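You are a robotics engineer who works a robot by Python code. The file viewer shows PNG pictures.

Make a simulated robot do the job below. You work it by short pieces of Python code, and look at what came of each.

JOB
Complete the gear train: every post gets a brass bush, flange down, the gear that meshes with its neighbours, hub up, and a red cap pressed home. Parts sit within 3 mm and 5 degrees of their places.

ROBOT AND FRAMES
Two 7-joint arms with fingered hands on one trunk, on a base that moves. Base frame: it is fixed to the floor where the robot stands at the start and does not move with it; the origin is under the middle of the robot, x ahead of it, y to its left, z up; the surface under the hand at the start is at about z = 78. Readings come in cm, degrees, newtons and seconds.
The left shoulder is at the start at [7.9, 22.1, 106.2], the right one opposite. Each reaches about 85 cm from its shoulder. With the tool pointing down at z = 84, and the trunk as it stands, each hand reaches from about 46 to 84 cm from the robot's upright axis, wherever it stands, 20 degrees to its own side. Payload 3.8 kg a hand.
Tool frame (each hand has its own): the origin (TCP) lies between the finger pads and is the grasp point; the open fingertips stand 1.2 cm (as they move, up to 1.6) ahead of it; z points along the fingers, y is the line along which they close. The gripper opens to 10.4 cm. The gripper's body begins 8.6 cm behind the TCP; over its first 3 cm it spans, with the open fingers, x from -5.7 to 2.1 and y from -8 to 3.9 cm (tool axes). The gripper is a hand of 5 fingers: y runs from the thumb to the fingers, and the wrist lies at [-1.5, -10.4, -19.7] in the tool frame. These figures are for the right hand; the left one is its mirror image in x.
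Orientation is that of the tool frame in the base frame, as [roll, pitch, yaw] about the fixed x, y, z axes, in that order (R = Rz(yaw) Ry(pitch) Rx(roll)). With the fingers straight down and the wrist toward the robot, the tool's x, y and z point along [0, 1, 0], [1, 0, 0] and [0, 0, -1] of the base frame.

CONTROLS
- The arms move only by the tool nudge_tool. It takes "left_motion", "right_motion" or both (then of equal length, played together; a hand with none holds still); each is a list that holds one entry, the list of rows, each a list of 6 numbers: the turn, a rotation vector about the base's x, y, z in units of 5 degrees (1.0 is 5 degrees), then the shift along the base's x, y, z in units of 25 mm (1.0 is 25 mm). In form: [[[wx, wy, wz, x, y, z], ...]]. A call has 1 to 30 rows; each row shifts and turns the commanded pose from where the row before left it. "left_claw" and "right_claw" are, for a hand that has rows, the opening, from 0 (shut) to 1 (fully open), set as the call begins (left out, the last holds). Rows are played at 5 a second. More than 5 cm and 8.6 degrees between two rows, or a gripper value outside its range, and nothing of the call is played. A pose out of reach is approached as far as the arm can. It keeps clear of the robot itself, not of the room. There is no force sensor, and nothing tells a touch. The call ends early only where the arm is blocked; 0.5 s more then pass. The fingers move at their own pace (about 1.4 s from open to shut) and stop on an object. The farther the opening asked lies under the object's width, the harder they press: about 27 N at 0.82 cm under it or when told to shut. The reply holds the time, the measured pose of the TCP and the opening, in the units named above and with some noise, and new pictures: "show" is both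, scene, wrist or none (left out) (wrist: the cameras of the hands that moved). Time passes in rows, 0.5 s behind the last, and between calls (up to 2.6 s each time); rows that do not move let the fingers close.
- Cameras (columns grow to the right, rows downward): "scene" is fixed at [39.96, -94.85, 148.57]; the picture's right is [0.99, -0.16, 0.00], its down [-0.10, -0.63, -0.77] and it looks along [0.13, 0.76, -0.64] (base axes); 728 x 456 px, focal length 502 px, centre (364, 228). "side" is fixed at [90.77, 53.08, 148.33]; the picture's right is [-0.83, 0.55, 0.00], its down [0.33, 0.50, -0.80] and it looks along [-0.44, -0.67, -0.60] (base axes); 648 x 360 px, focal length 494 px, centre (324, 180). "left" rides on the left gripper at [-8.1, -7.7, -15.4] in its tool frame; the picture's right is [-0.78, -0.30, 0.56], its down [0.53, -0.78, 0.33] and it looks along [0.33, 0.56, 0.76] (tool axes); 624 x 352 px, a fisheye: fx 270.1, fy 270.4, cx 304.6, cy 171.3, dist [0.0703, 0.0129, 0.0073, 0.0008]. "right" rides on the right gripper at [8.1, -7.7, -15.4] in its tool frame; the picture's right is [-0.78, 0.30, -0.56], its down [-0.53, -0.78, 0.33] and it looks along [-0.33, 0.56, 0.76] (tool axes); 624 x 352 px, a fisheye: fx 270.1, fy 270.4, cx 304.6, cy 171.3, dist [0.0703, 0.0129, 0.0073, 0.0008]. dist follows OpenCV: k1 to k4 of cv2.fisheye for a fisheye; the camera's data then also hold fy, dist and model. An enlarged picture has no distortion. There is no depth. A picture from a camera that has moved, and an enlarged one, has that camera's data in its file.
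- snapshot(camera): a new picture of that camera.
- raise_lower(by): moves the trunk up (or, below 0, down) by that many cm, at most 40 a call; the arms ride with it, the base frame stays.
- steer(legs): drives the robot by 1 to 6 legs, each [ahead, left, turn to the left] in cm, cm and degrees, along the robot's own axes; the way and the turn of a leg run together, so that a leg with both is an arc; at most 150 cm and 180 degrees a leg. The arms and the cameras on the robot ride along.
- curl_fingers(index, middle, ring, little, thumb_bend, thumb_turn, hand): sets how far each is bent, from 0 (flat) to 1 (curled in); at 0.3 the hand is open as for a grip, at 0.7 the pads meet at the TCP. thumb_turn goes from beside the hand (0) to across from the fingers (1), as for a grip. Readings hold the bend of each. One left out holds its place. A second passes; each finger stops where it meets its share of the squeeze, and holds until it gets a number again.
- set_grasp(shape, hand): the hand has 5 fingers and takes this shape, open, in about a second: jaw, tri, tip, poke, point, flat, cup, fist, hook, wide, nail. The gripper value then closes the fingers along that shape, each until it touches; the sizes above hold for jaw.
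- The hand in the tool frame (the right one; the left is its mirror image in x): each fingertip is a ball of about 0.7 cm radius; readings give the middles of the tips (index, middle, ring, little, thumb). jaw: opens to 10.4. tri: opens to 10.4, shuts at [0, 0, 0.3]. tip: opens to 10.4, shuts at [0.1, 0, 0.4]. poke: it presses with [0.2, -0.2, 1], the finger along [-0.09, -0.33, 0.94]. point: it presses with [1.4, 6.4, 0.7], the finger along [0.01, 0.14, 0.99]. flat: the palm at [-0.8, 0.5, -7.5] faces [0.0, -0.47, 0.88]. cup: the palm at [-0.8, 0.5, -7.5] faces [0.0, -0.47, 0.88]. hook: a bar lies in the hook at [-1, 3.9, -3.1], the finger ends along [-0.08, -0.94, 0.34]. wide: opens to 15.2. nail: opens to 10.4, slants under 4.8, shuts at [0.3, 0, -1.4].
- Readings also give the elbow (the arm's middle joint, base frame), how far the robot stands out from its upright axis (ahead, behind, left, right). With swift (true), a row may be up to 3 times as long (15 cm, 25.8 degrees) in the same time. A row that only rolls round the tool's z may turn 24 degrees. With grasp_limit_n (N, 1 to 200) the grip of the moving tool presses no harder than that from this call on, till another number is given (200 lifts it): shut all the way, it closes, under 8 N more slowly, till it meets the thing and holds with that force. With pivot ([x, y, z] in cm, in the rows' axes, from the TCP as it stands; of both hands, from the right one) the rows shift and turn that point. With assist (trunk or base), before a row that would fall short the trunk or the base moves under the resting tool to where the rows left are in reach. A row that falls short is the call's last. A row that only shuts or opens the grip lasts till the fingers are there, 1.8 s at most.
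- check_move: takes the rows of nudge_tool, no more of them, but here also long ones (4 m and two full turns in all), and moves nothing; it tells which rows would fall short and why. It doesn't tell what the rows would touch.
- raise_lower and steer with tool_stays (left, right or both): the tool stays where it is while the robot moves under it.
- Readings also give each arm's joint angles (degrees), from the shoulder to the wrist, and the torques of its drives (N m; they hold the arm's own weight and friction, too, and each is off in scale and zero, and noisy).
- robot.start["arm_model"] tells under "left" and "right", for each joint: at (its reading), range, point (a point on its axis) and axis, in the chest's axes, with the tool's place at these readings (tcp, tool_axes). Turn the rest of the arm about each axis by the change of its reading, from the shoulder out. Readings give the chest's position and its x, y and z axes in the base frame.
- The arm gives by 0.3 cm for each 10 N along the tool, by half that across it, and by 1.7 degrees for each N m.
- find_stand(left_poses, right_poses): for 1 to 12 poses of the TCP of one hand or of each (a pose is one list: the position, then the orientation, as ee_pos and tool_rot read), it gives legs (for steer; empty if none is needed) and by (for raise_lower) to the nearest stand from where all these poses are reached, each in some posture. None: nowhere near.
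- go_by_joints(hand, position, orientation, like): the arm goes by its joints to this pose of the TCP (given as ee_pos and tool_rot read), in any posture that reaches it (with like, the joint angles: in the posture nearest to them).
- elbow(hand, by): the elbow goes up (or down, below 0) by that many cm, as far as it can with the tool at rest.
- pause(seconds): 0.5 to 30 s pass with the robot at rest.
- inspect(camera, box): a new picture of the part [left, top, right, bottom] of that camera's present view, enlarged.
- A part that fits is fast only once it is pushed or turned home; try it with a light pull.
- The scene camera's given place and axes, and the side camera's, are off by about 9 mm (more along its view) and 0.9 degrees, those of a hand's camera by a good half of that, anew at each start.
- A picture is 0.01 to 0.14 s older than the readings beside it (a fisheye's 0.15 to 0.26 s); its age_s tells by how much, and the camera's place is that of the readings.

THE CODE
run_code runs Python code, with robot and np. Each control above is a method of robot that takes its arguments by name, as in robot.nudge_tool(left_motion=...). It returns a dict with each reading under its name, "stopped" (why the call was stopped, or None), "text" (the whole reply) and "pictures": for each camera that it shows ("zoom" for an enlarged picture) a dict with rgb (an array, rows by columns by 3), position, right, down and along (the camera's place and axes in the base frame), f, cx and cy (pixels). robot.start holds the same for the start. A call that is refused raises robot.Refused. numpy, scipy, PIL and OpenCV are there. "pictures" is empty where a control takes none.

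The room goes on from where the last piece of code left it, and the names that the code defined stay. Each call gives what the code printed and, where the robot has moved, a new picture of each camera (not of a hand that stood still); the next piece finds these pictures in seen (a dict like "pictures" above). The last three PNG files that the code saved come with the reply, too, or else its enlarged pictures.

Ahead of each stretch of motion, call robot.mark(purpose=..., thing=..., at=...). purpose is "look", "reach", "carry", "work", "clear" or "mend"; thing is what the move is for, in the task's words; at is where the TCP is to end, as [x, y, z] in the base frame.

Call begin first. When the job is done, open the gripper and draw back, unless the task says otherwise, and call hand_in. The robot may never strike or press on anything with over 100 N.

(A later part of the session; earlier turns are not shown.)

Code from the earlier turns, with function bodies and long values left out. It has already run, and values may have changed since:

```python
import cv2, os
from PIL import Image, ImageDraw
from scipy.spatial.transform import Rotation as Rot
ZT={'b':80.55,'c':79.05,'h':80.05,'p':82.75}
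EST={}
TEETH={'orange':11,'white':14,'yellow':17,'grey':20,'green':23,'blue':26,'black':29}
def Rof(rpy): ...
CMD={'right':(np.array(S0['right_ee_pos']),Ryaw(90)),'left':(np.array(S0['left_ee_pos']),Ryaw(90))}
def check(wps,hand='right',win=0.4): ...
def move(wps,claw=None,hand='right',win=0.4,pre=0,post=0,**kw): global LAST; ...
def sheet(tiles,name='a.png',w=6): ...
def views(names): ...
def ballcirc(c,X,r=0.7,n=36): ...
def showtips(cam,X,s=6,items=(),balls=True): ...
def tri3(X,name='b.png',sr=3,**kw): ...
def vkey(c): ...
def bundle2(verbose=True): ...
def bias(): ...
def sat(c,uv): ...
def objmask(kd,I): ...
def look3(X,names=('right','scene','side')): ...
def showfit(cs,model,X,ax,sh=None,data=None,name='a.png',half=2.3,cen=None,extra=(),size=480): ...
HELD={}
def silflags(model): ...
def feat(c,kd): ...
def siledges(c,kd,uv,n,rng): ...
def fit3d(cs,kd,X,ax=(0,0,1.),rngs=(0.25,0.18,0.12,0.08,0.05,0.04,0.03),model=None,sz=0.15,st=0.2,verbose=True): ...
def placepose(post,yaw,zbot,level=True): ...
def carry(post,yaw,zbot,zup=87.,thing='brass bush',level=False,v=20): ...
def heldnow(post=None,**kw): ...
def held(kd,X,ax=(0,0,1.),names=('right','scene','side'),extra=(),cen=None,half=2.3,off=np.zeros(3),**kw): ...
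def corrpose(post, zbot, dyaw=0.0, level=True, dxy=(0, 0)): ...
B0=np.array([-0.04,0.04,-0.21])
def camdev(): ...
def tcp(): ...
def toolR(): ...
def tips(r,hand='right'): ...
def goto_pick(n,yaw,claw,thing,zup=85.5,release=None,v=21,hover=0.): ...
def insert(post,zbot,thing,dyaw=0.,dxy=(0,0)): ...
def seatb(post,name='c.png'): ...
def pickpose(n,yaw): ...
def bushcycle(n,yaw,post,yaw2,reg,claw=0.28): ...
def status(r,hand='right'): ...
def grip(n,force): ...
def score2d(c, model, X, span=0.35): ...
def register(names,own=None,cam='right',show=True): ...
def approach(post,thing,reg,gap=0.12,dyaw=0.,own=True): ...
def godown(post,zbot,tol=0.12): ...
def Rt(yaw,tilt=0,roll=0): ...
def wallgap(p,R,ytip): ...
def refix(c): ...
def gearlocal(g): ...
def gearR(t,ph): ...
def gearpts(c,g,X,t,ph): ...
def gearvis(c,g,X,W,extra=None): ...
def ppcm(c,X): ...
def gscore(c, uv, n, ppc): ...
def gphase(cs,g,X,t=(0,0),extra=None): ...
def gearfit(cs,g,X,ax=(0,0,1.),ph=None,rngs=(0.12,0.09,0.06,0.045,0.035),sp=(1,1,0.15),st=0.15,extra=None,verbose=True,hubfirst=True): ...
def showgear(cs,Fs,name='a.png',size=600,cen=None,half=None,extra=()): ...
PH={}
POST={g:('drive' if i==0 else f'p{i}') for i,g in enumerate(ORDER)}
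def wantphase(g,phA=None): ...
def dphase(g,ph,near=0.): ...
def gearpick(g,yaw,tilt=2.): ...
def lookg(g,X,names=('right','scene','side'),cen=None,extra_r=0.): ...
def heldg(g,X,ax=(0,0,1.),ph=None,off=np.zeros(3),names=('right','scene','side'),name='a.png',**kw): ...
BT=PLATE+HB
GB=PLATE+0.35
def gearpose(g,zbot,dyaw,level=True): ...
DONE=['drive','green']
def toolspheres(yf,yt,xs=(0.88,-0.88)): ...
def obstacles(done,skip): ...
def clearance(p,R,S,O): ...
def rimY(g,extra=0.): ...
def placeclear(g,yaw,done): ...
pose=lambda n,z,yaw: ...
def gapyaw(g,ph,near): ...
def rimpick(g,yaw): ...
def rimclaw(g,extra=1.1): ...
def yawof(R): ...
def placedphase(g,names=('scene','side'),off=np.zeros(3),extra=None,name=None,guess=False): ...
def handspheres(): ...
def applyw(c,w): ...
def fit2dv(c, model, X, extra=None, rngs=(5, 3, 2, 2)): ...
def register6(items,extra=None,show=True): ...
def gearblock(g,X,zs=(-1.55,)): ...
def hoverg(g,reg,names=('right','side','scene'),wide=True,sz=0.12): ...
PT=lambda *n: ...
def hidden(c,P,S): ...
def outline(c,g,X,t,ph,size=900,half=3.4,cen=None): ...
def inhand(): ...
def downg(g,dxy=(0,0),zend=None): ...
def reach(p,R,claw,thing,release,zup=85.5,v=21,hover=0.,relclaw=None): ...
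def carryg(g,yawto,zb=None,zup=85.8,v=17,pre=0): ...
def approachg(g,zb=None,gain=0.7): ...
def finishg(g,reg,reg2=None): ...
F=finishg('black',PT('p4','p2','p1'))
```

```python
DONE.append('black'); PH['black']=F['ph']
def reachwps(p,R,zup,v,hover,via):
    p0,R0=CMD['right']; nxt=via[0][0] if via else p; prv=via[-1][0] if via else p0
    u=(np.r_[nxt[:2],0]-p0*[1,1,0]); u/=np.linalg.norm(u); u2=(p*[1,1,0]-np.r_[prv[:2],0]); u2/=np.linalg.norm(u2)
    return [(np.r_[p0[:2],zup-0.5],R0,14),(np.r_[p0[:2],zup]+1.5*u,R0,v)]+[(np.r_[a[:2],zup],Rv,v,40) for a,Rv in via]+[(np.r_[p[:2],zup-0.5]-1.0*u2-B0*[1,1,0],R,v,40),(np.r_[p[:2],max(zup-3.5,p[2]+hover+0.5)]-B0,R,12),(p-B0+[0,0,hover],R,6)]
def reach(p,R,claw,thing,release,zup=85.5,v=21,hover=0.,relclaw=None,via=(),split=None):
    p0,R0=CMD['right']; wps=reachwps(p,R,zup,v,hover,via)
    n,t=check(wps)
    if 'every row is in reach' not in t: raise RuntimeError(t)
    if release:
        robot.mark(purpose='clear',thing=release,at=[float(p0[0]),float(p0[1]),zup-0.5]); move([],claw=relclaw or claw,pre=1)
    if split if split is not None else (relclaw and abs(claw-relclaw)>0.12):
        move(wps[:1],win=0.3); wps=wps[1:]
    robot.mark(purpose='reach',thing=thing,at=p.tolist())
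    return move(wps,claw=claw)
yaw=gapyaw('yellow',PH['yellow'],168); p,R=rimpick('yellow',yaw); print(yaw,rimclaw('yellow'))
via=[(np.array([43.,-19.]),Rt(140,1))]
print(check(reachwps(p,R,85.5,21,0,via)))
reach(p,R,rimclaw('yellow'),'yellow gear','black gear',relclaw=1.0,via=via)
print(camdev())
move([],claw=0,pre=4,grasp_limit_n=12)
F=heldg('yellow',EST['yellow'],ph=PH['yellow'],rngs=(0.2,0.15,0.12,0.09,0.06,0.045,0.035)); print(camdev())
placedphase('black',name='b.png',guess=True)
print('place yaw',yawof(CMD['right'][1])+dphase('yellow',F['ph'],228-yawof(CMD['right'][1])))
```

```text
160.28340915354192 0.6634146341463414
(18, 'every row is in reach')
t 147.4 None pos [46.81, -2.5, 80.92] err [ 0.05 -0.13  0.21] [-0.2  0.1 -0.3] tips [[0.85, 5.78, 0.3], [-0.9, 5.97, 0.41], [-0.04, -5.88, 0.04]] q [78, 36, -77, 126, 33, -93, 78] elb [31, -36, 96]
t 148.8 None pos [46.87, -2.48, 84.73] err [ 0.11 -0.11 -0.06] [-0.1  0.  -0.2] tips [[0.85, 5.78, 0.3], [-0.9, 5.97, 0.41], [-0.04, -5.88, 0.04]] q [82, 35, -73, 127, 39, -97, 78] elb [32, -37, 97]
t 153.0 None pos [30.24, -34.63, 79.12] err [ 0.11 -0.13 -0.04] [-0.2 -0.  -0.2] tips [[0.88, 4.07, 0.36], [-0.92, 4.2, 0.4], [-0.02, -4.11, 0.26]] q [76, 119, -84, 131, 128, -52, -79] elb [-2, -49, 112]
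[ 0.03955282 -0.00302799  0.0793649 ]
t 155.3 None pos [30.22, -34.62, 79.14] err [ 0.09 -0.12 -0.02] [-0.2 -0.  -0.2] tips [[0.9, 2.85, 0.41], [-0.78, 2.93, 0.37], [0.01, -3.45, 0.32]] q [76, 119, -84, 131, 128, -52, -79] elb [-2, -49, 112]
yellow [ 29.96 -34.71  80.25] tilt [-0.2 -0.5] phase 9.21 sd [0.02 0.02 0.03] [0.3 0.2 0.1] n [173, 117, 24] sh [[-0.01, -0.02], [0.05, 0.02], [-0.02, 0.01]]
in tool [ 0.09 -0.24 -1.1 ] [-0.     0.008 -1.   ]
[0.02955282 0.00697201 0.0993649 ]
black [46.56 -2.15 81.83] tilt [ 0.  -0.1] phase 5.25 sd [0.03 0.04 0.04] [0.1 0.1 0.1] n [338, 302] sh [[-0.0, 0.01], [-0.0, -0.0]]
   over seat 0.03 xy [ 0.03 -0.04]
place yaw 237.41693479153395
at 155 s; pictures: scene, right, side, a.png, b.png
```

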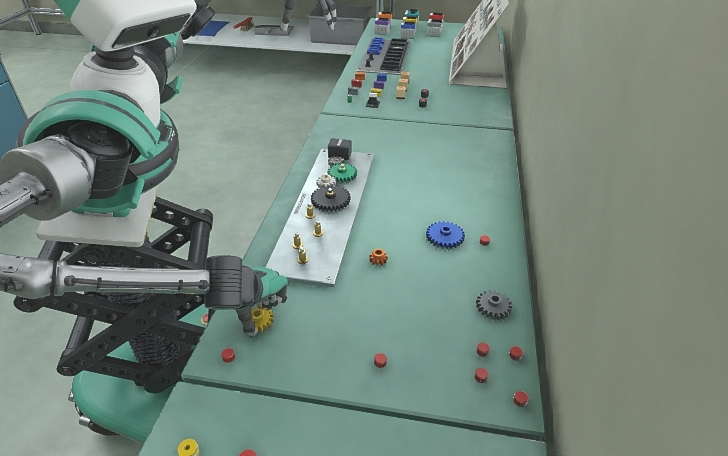

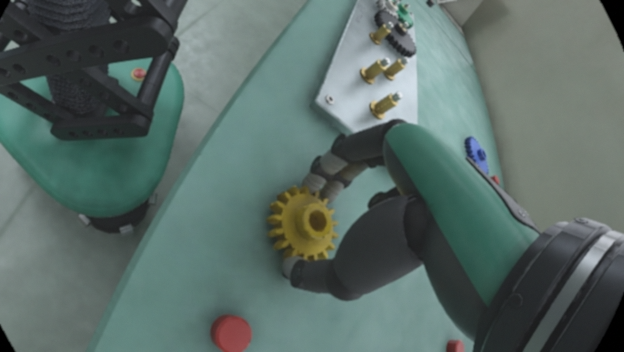

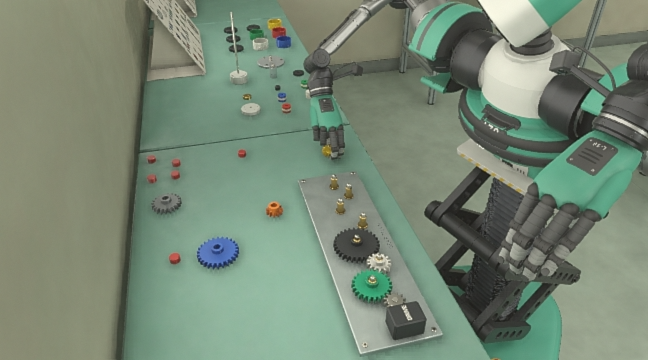

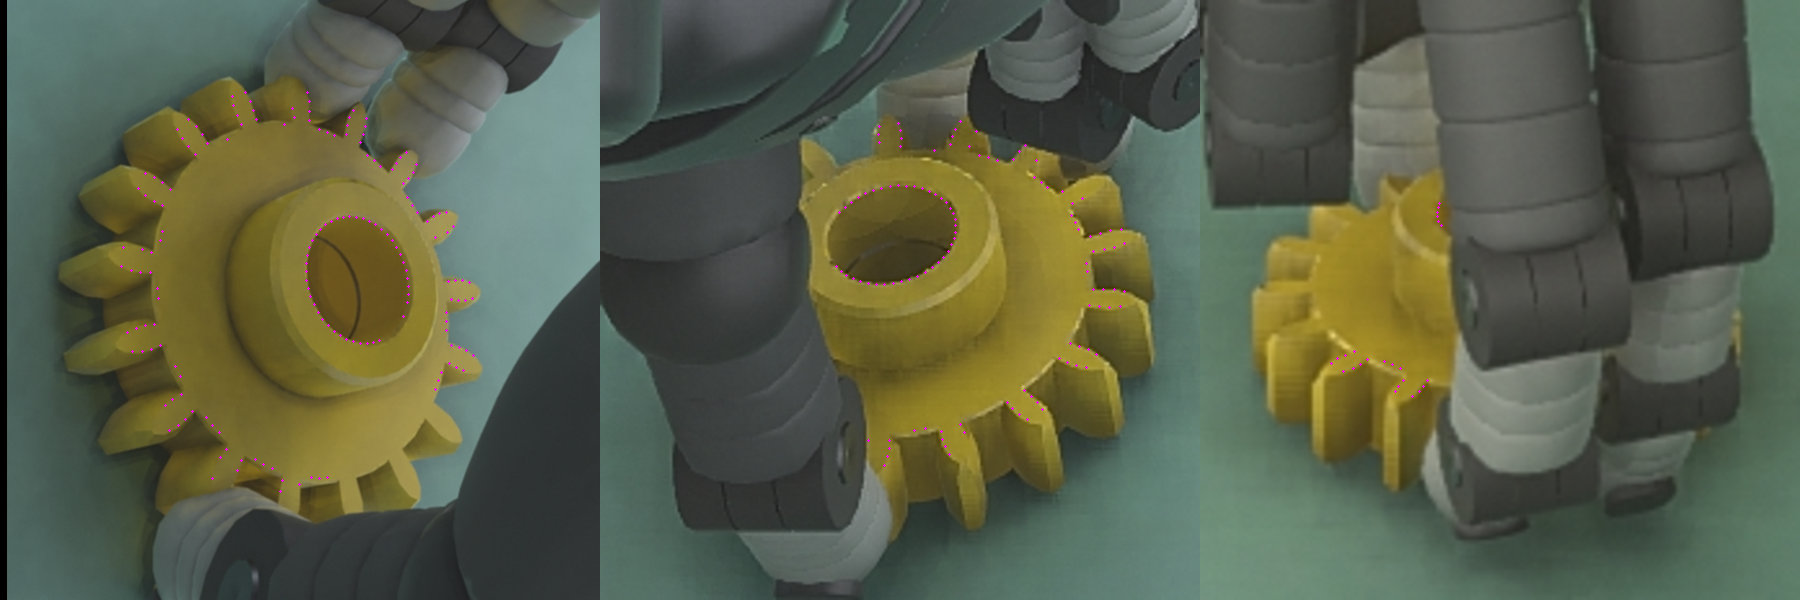

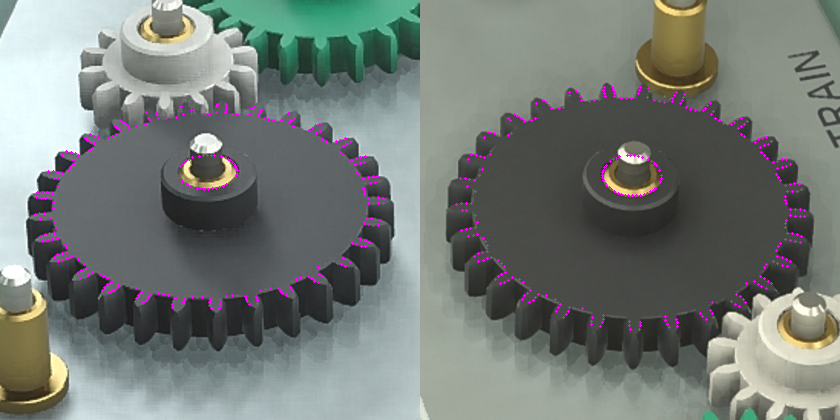

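```python
carryg('yellow',217)
F,bot=hoverg('yellow',PT('p5','p6','p7','p3')+['black'])
Image.fromarray(np.hstack([outline(c,'yellow',F['X'],F['t'],F['ph'],600,4) for c in HELD['cs']])).save('b.png')
```

```text
turn 56.0 yaw 216.2
t 159.0 None pos [41.57, -6.82, 84.34] err [ 0.2  -0.22  0.08] [-0.1 -0.3  0.3] tips [[0.9, 2.85, 0.41], [-0.78, 2.93, 0.37], [0.02, -3.42, 0.28]] q [85, 45, -71, 107, 113, -83, -67] elb [30, -40, 100]
   p5 [ 0.04 -0.12] res 0.004 0.95
   p6 [ 0.04 -0.12] res 0.006 0.97
   p7 [ 0.04 -0.11] res 0.008 0.93
   black [ 0.03 -0.15] res 0.021 0.97
hand view fix [-0.03 -0.01  0.  ] [-0.04  0.11  0.03] n 3 res [0.1, 0.2, 0.3, 0.1, 0.1, 0.2]
dz -0.15
yellow [41.33 -7.05 85.38] tilt [ 0.5 -0.5] phase 1.54 sd [0.02 0.03 0.03] [0.3 0.3 0.1] n [184, 53] sh [[0.0, -0.01], [-0.01, 0.06]]
in tool [ 0.29 -0.33 -1.12] [-0.002 -0.005 -1.   ] bottom - post [-0.13 -0.17  0.47] turn left 0.1
at 159 s; pictures: scene, right, side, a.png, b.png
```

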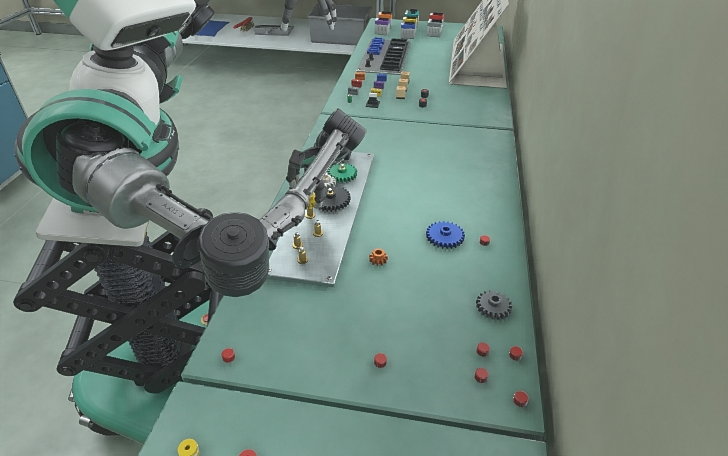

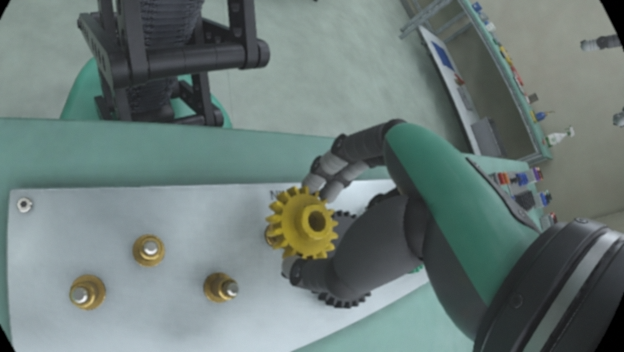

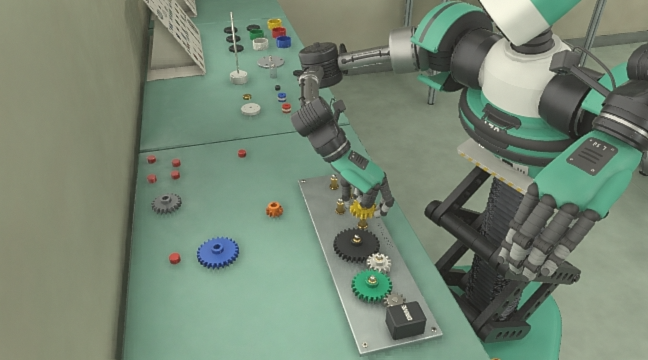

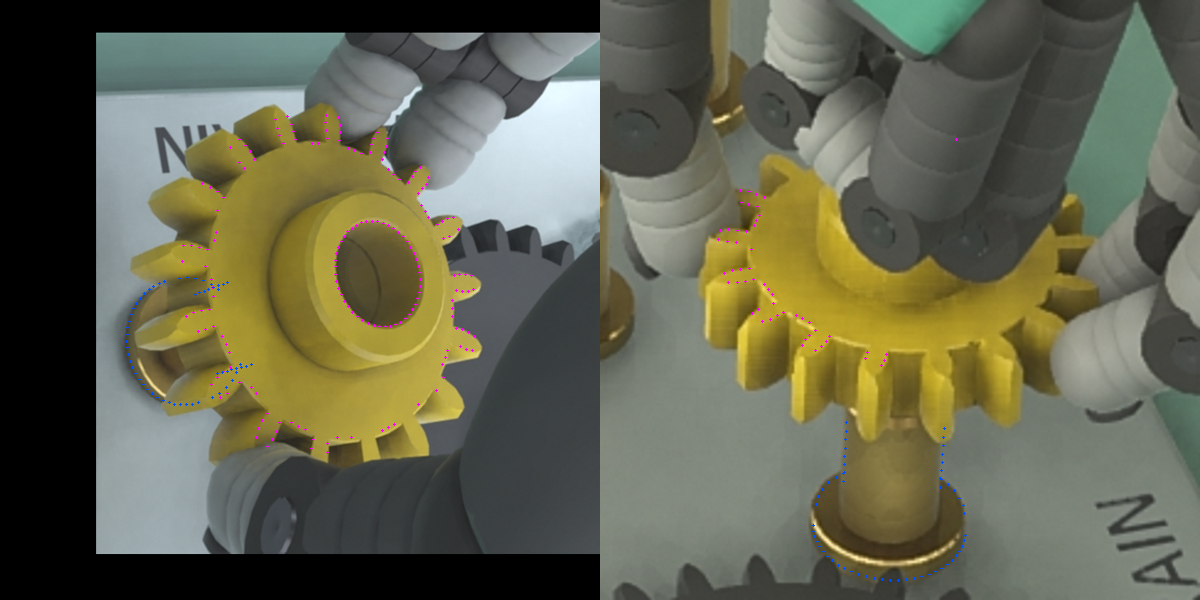

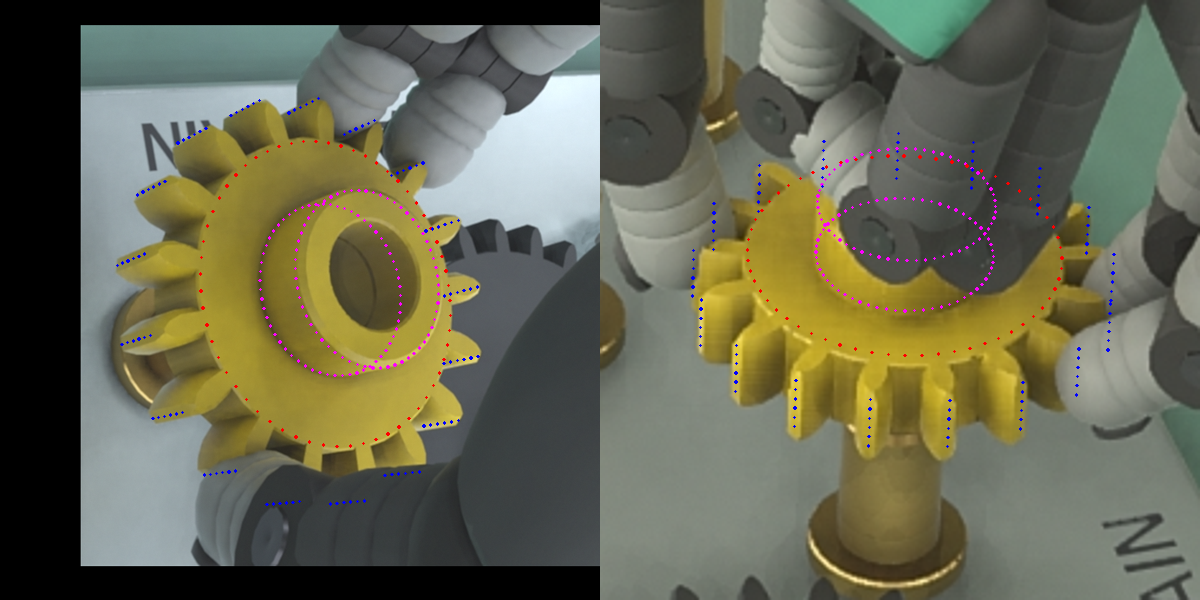

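```python
def finishg(g,reg,reg2=None,dxy=(0,0)):
    approachg(g)
    F,bot=hoverg(g,reg); os.replace('a.png','b.png')
    if np.linalg.norm((bot-EST[POST[g]])[:2])<0.25 and abs(np.radians(dphase(g,F['ph'])))*0.15*TEETH[g]<0.15:
        ok=downg(g,dxy); F,bot=hoverg(g,reg2 or reg,wide=False); print(ok,'over seat',bot[2]-GB); return F
F=finishg('yellow',PT('p5','p6','p7'),dxy=(0.0,-0.04))
```

```text
t 160.5 None pos [41.56, -6.78, 83.26] err [ 0.11 -0.3   0.07] [-0.1 -0.2 -0. ] tips [[0.9, 2.85, 0.41], [-0.9, 2.87, 0.4], [0.01, -3.27, 0.34]] q [84, 45, -72, 107, 111, -83, -67] elb [30, -41, 99]
   p5 [ 0.05 -0.13] res 0.006 0.93
   p6 [ 0.02 -0.15] res 0.008 0.97
   p7 [ 0.03 -0.17] res 0.008 0.83
hand view fix [-0.02 -0.02 -0.01] [-0.02  0.15 -0.07] n 3 res [0.3, 0.1, 0.4, 0.0, 0.0, 0.0]
dz -0.18
yellow [41.42 -6.85 84.27] tilt [0.2 0.5] phase 2.75 sd [0.02 0.03 0.03] [0.3 0.3 0.1] n [166, 53] sh [[0.0, -0.01], [-0.01, 0.05]]
in tool [ 0.24 -0.29 -1.08] [-0.01  0.   -1.  ] bottom - post [-0.03 -0.01 -0.64] turn left -1.11
t 161.8 None pos [41.52, -6.78, 82.59] err [ 0.04 -0.26  0.15] [-0.1 -0.  -0. ] tips [[0.9, 2.85, 0.41], [-0.9, 2.87, 0.4], [0.01, -3.27, 0.34]] q [83, 45, -72, 107, 110, -81, -67] elb [29, -41, 99]
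in grip moved [-0.01 -0.04] camdev [ 0.07 -0.22  0.19]
t 163.3 None pos [41.72, -6.68, 80.87] err [ 0.24 -0.16  0.13] [-0.1 -0.1 -0. ] tips [[0.9, 2.85, 0.41], [-0.9, 2.87, 0.4], [0.04, -3.28, 0.32]] q [82, 45, -73, 107, 109, -80, -68] elb [29, -41, 98]
in grip moved [-0.05 -0.05] camdev [ 0.01 -0.06  0.19]
   p5 [-0.07 -0.09] res 0.003 0.97
   p6 [-0.09 -0.1 ] res 0.007 0.98
   p7 [-0.1  -0.09] res 0.009 0.98
hand view fix [-0.02  0.    0.04] [ 0.09  0.09 -0.02] n 3 res [0.2, 0.3, 0.3, 0.0, 0.0, 0.3]
dz -0.06
yellow [41.48 -6.83 81.91] tilt [ 0.1 -0.1] phase 0.49 sd [0.02 0.03 0.03] [0.4 0.3 0.2] n [150, 49] sh [[0.0, -0.0], [0.01, 0.04]]
in tool [ 0.17 -0.25 -1.16] [-0.01  -0.002 -1.   ] bottom - post [ 0.04  0.03 -3.01] turn left 1.15
True over seat 0.1074679903347402
at 163 s; pictures: scene, right, side, b.png, a.png
```

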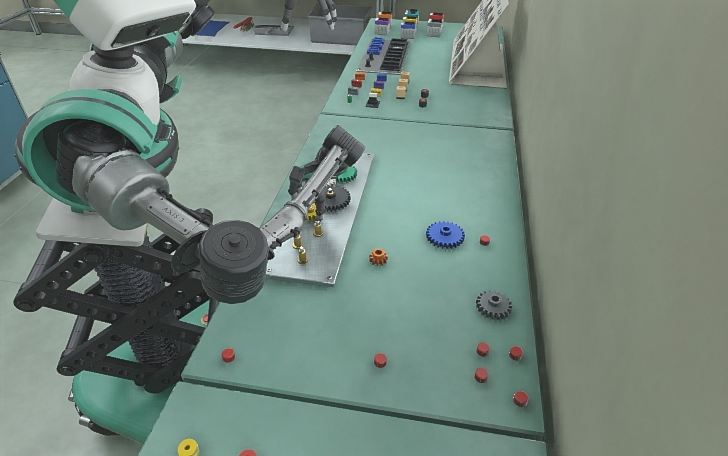

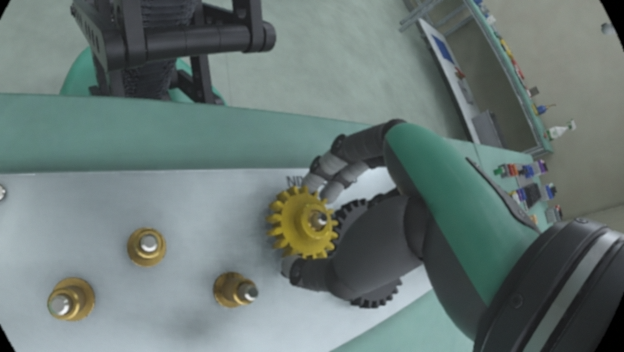

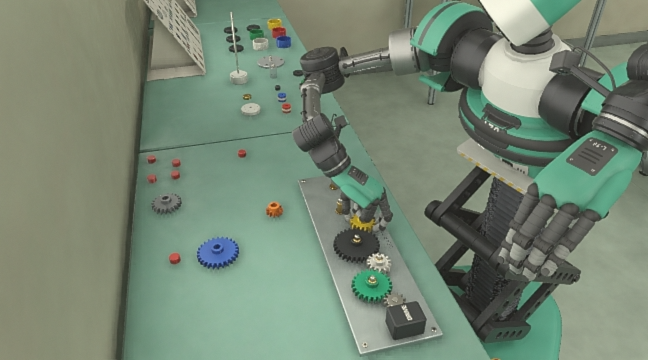

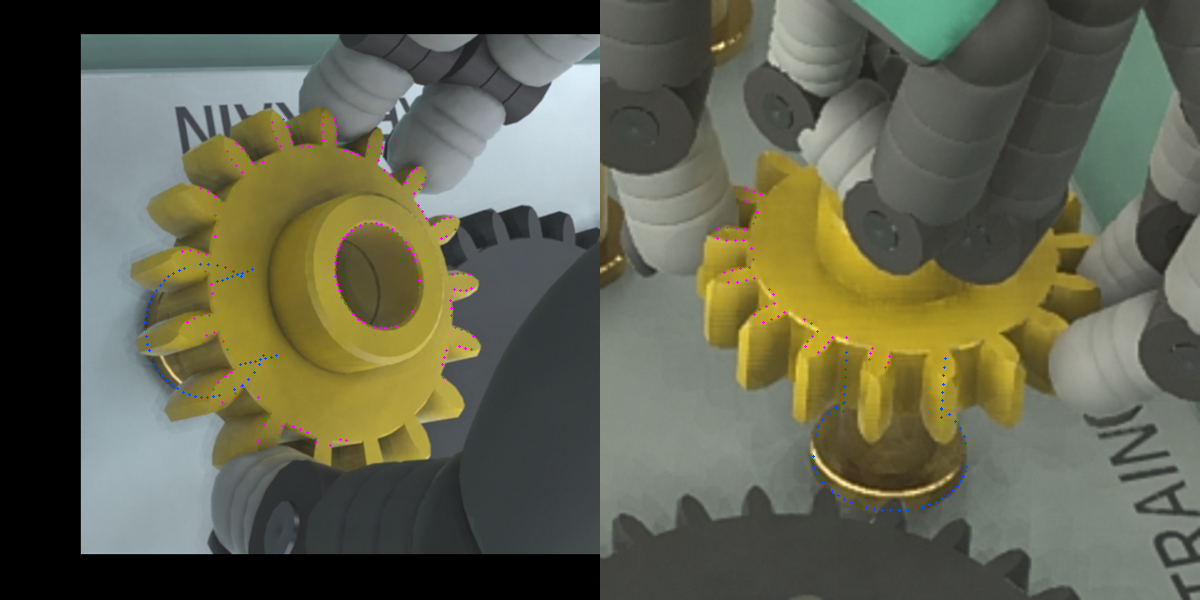

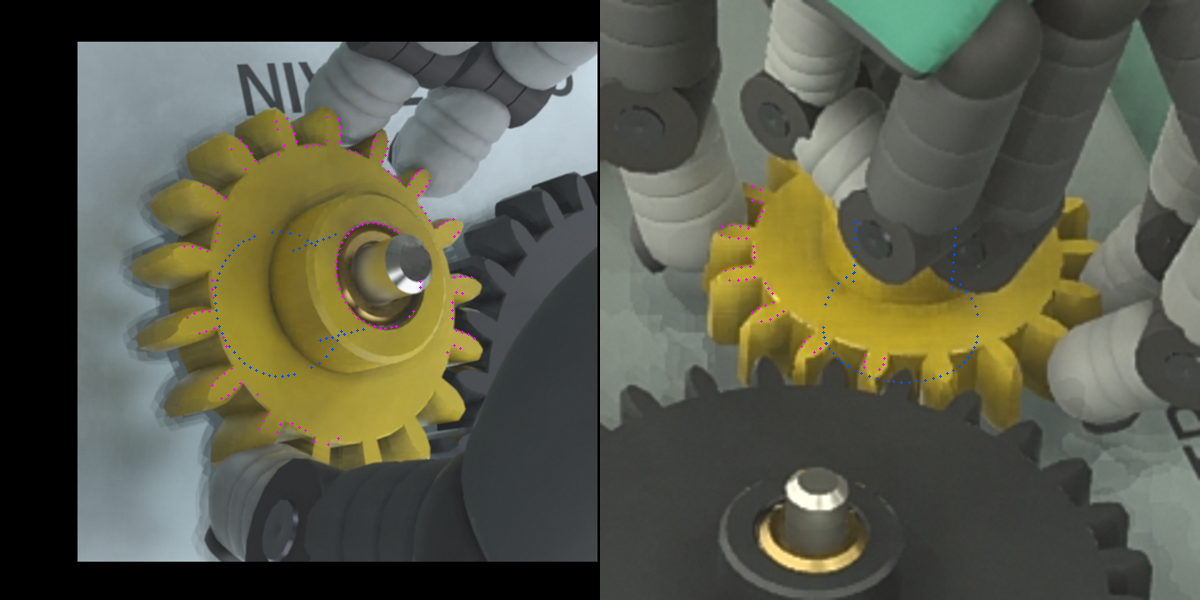

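```python
DONE.append('yellow'); PH['yellow']=F['ph']
phb=wantphase('blue'); pho=wantphase('orange',phb); phg=wantphase('grey',pho)
print('orange place yaw with thumb in a gap',gapyaw('orange',pho,160),gapyaw('orange',pho,225),'grey',gapyaw('grey',phg,130),'blue',gapyaw('blue',phb,78))
print([(y,)+placeclear('orange',y,DONE) for y in range(145,180,3)])
```

```text
orange place yaw with thumb in a gap 160.850105133822 226.30465058836745 grey 123.37155948638491 blue 83.47757546151784
[(145, -0.14, 'p5'), (148, 0.01, 'bush5'), (151, 0.18, 'bush5'), (154, 0.37, 'bush5'), (157, 0.58, 'bush5'), (160, 0.71, 'bush7'), (163, 0.52, 'bush7'), (166, 0.33, 'bush7'), (169, 0.15, 'bush7'), (172, -0.02, 'bush7'), (175, -0.17, 'bush7'), (178, -0.3, 'bush7')]
at 163 s; pictures: none, as the robot has not moved
```

```python
yaw=gapyaw('orange',PH['orange'],175); p,R=rimpick('orange',yaw); print(yaw,rimclaw('orange'))
reach(p,R,rimclaw('orange'),'orange gear','yellow gear',relclaw=0.65)
print(camdev())
move([],claw=0,pre=4,grasp_limit_n=11)
F=heldg('orange',EST['orange'],ph=PH['orange'],rngs=(0.2,0.15,0.12,0.09,0.06,0.045,0.035)); print(camdev())
placedphase('yellow',name='b.png',guess=True)
PH['blue_table']=PH['blue']; PH['blue']=wantphase('blue')
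print('place yaw',yawof(CMD['right'][1])+dphase('orange',F['ph'],160-yawof(CMD['right'][1])))
```

```text
180.4399689630838 0.4878048780487805
t 164.8 None pos [41.7, -6.68, 80.88] err [ 0.22 -0.16  0.14] [-0.1 -0.  -0. ] tips [[0.92, 4.08, 0.42], [-0.92, 4.12, 0.4], [0.02, -4.23, 0.29]] q [82, 45, -73, 107, 109, -80, -68] elb [29, -41, 98]
t 165.9 None pos [41.59, -6.58, 84.8] err [ 0.11 -0.06  0.01] [-0.1 -0.  -0. ] tips [[0.92, 4.08, 0.42], [-0.92, 4.12, 0.4], [0.02, -4.23, 0.29]] q [86, 45, -71, 107, 112, -83, -66] elb [30, -41, 100]
t 168.5 None pos [54.36, -22.21, 79.27] err [ 0.15 -0.12  0.11] [ 0.  -0.2 -0.2] tips [[0.96, 3.29, 0.36], [-0.85, 3.24, 0.27], [-0.09, -3.52, 0.33]] q [80, 57, -70, 85, 112, -74, -69] elb [25, -45, 100]
[ 0.1388557  -0.19352164  0.0393649 ]
t 170.6 None pos [54.35, -22.18, 79.27] err [ 0.14 -0.09  0.11] [ 0.  -0.2 -0.1] tips [[0.94, 1.84, 0.41], [-0.79, 2.17, 0.44], [0.03, -2.27, 0.24]] q [80, 57, -70, 85, 112, -74, -69] elb [25, -45, 100]
orange [ 54.1  -22.44  80.5 ] tilt [-0.6  0.2] phase 27.4 sd [0.04 0.04 0.07] [0.8 0.7 0.7] n [87, 25, 0] sh [[-0.0, 0.0], [-0.0, -0.03], [0.0, 0.0]]
in tool [ 0.11 -0.33 -1.35] [ 0.011  0.021 -1.   ]
[ 0.1388557  -0.17352164  0.0493649 ]
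yellow [41.44 -6.8  81.82] tilt [-0. -0.] phase 0.13 sd [0.03 0.04 0.04] [0.2 0.2 0.1] n [204, 209] sh [[-0.0, -0.0], [0.0, 0.01]]
   over seat 0.02 xy [-0.    0.06]
place yaw 157.87706138782053
at 171 s; pictures: scene, right, side, a.png, b.png
```

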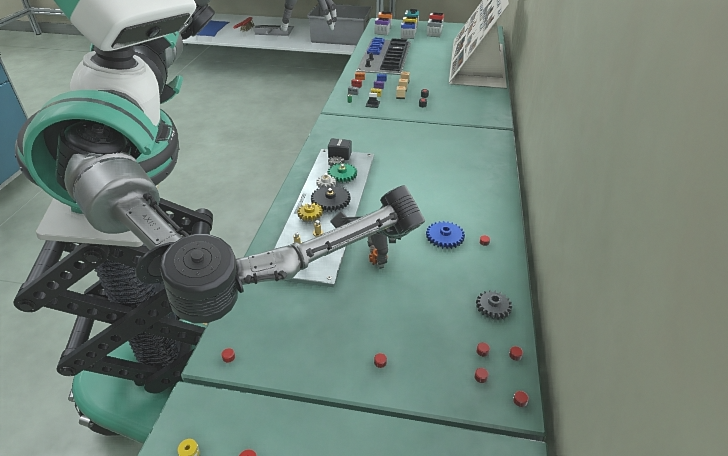

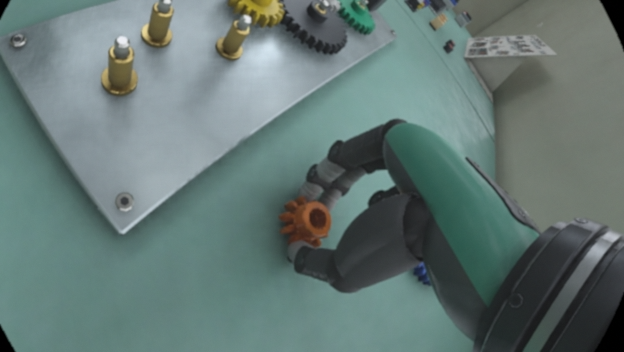

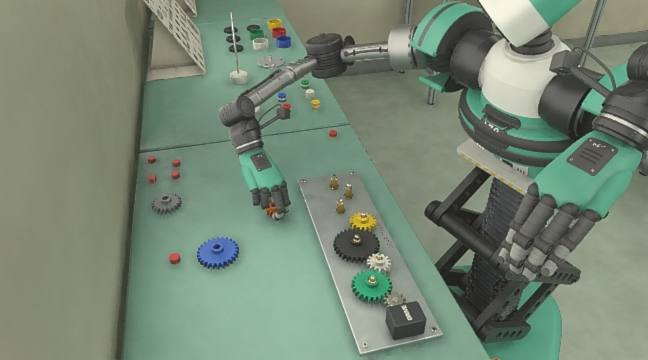

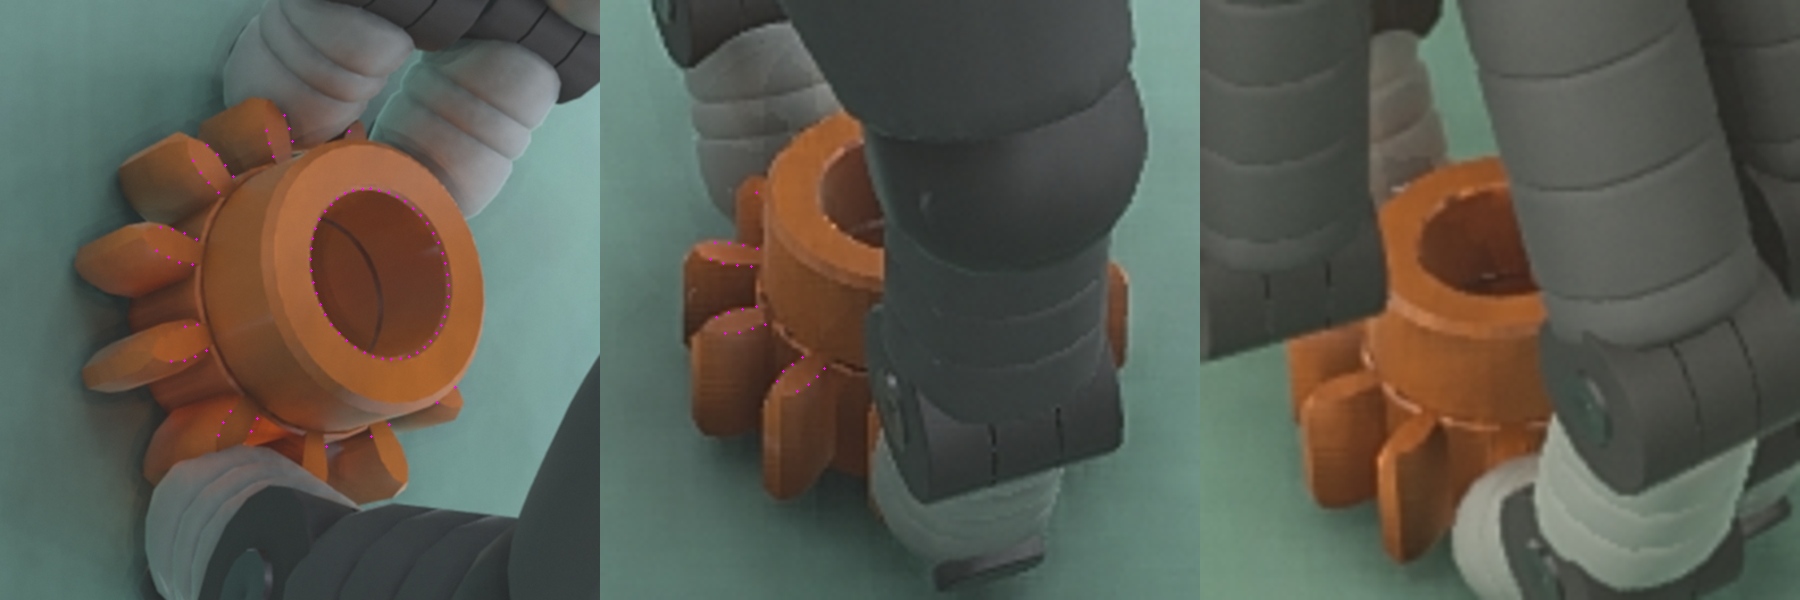

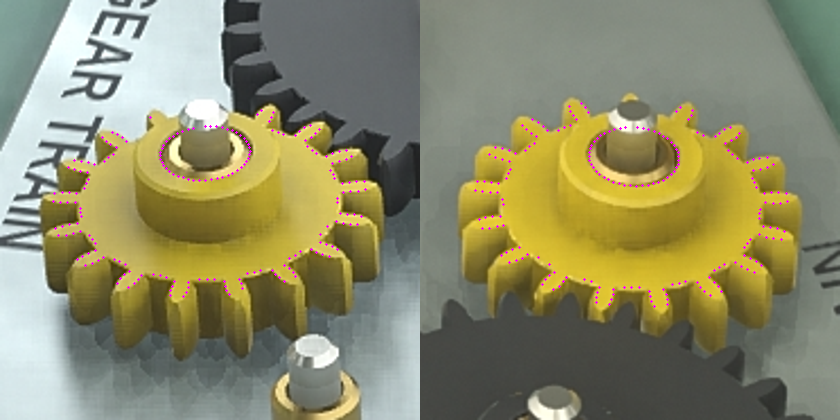

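```python
F=heldg('orange',np.r_[EST['orange'][:2],80.25],ph=F['ph'],sp=(1,1,0.01),st=0.01,name=None)
carryg('orange',160)
F,bot=hoverg('orange',PT('p7','p5','p4')+['yellow'],sz=0.05)
Image.fromarray(np.hstack([outline(c,'orange',F['X'],F['t'],F['ph'],600,3.5) for c in [HELD['cs'][0]]+lookg('orange',F['X'],('side','scene'))])).save('b.png')
```

```text
orange [ 54.22 -22.29  80.25] tilt [0.1 0.1] phase 27.86 sd [0.02 0.02 0.01] [0.4 0.4 0.4] n [86, 25, 2] sh [[0.0, 0.02], [-0.05, -0.09], [0.0, 0.0]]
in tool [-0.01 -0.19 -1.1 ] [-0.002  0.019 -1.   ]
turn -23.0 yaw 157.4
t 173.6 None pos [38.44, -16.34, 84.25] err [ 0.23  0.   -0.02] [-0.3  0.   0.2] tips [[0.94, 1.84, 0.41], [-0.79, 2.17, 0.44], [0.13, -2.36, 0.26]] q [76, 85, -66, 138, 97, -53, -20] elb [13, -51, 105]
   p7 [0.12 0.01] res 0.003 0.98
   p4 [0.17 0.05] res 0.004 0.95
   yellow [0.15 0.14] res 0.017 0.98
hand view fix [0.03 0.05 0.05] [-0.06 -0.01 -0.08] n 3 res [0.1, 0.1, 0.0, 1.4, 0.2, 1.5]
dz -0.0
orange [ 38.12 -16.34  85.33] tilt [-0.4  0.7] phase 4.64 sd [0.03 0.02 0.03] [0.5 0.5 0.4] n [96, 60] sh [[-0.01, 0.0], [0.02, -0.02]]
in tool [ 0.08 -0.01 -1.07] [ 0.009  0.027 -1.   ] bottom - post [-0.    0.17  0.42] turn left 0.2
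at 174 s; pictures: scene, right, side, a.png, b.png
```

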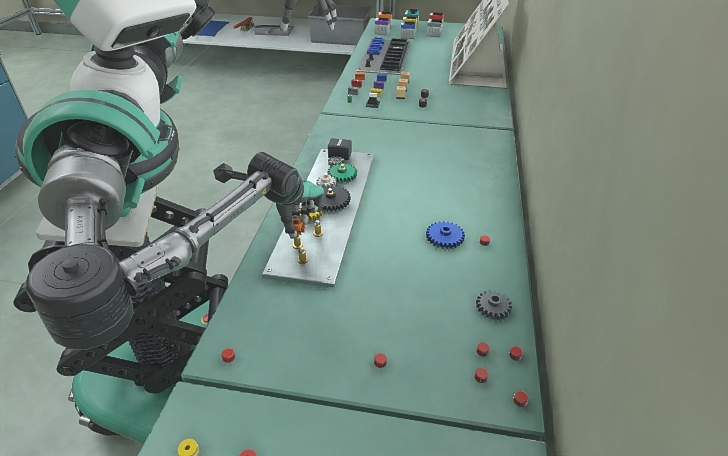

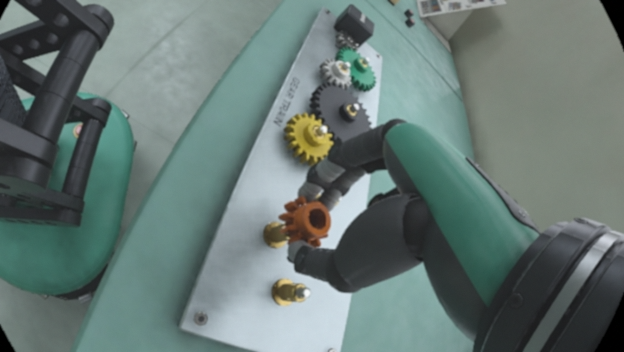

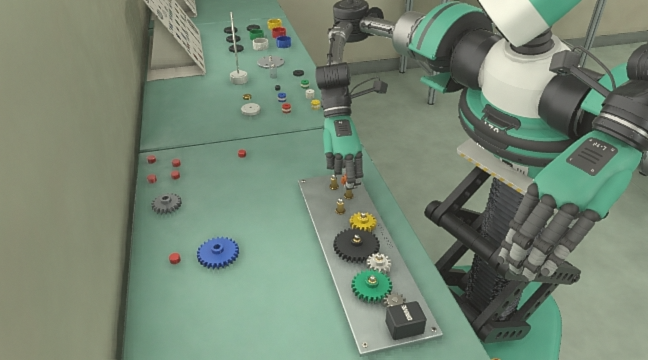

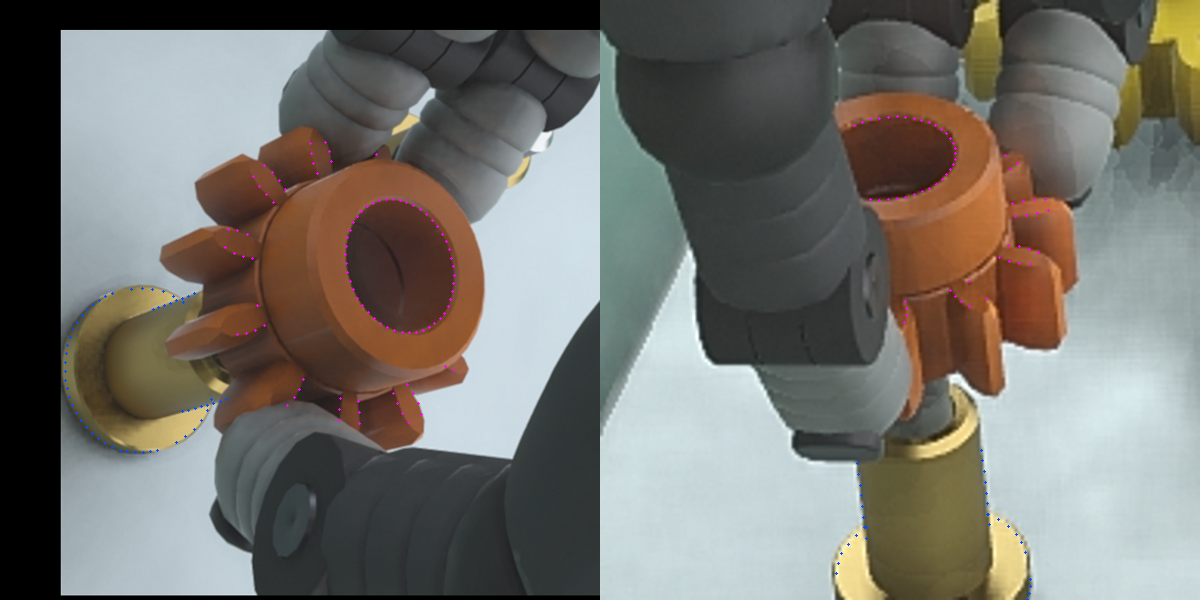

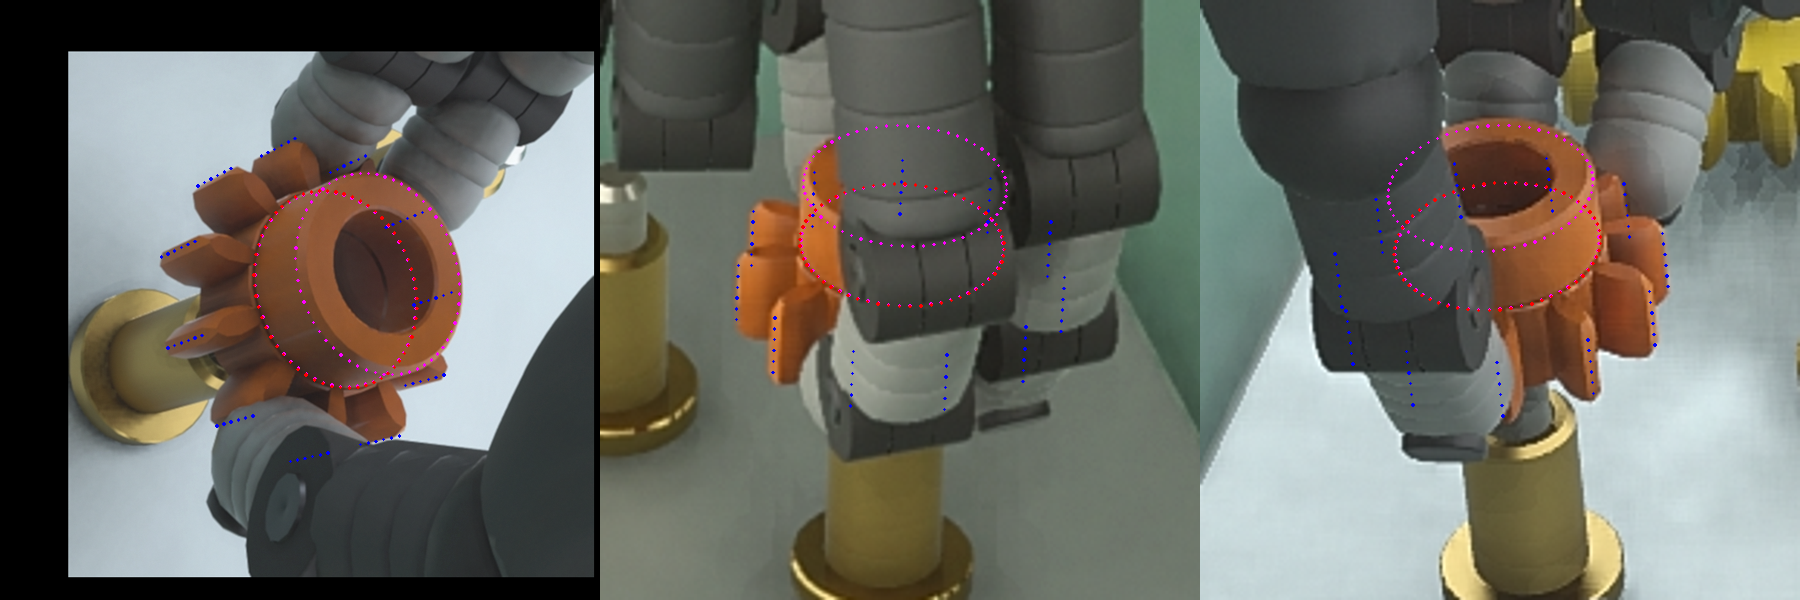

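```python
F=finishg('orange',PT('p7','p4'))
```

```text
t 175.1 None pos [38.17, -16.7, 83.39] err [-0.05 -0.22  0.14] [-0.2 -0.   0.1] tips [[0.94, 1.84, 0.41], [-0.79, 2.17, 0.44], [0.13, -2.36, 0.26]] q [75, 86, -67, 137, 98, -51, -22] elb [13, -51, 105]
   p7 [0.04 0.01] res 0.003 0.98
   p4 [ 0.05 -0.03] res 0.003 0.95
hand view fix [-0.01  0.03  0.03] [-0.06 -0.01  0.04] n 2 res [0.1, 0.1, 0.2, 0.2]
dz -0.0
orange [ 37.98 -16.59  84.33] tilt [-0.2 -0.1] phase 4.62 sd [0.03 0.02 0.04] [0.5 0.5 0.4] n [94, 56] sh [[-0.0, -0.0], [0.01, -0.0]]
in tool [ 0.19 -0.17 -1.09] [ 0.011  0.025 -1.   ] bottom - post [-0.15 -0.05 -0.58] turn left 0.22
t 176.4 None pos [38.44, -16.59, 82.44] err [ 0.07 -0.17  0.01] [-0.  -0.2 -0.1] tips [[0.94, 1.84, 0.41], [-0.79, 2.17, 0.44], [0.13, -2.36, 0.26]] q [74, 85, -68, 136, 96, -50, -22] elb [13, -51, 105]
in grip moved [0.   0.02] camdev [ 0.02 -0.15  0.15]
t 178.0 None pos [38.46, -16.64, 80.75] err [ 0.09 -0.22  0.02] [-0.  -0.2 -0.1] tips [[0.94, 1.84, 0.41], [-0.82, 2.07, 0.3], [0.13, -2.36, 0.26]] q [72, 84, -69, 136, 94, -48, -22] elb [13, -51, 104]
in grip moved [0.34 0.13] camdev [-0.09 -0.05  0.08]
   p4 [-0.02  0.1 ] res 0.005 0.87
hand view fix [ 0.03 -0.01 -0.01] [ 0.04 -0.06 -0.02] n 1 res [0.0, 0.1]
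dz 0.03
orange [ 38.57 -16.62  81.85] tilt [-1.7  0.6] phase 3.94 sd [0.03 0.03 0.04] [0.9 1.1 0.9] n [44, 49] sh [[-0.0, 0.0], [0.01, -0.0]]
in tool [-0.24 -0.08 -1.12] [ 0.043  0.024 -0.999] bottom - post [ 0.5  -0.11 -3.06] turn left 0.89
True over seat 0.04967495469244909
at 178 s; pictures: scene, right, side, b.png, a.png
```

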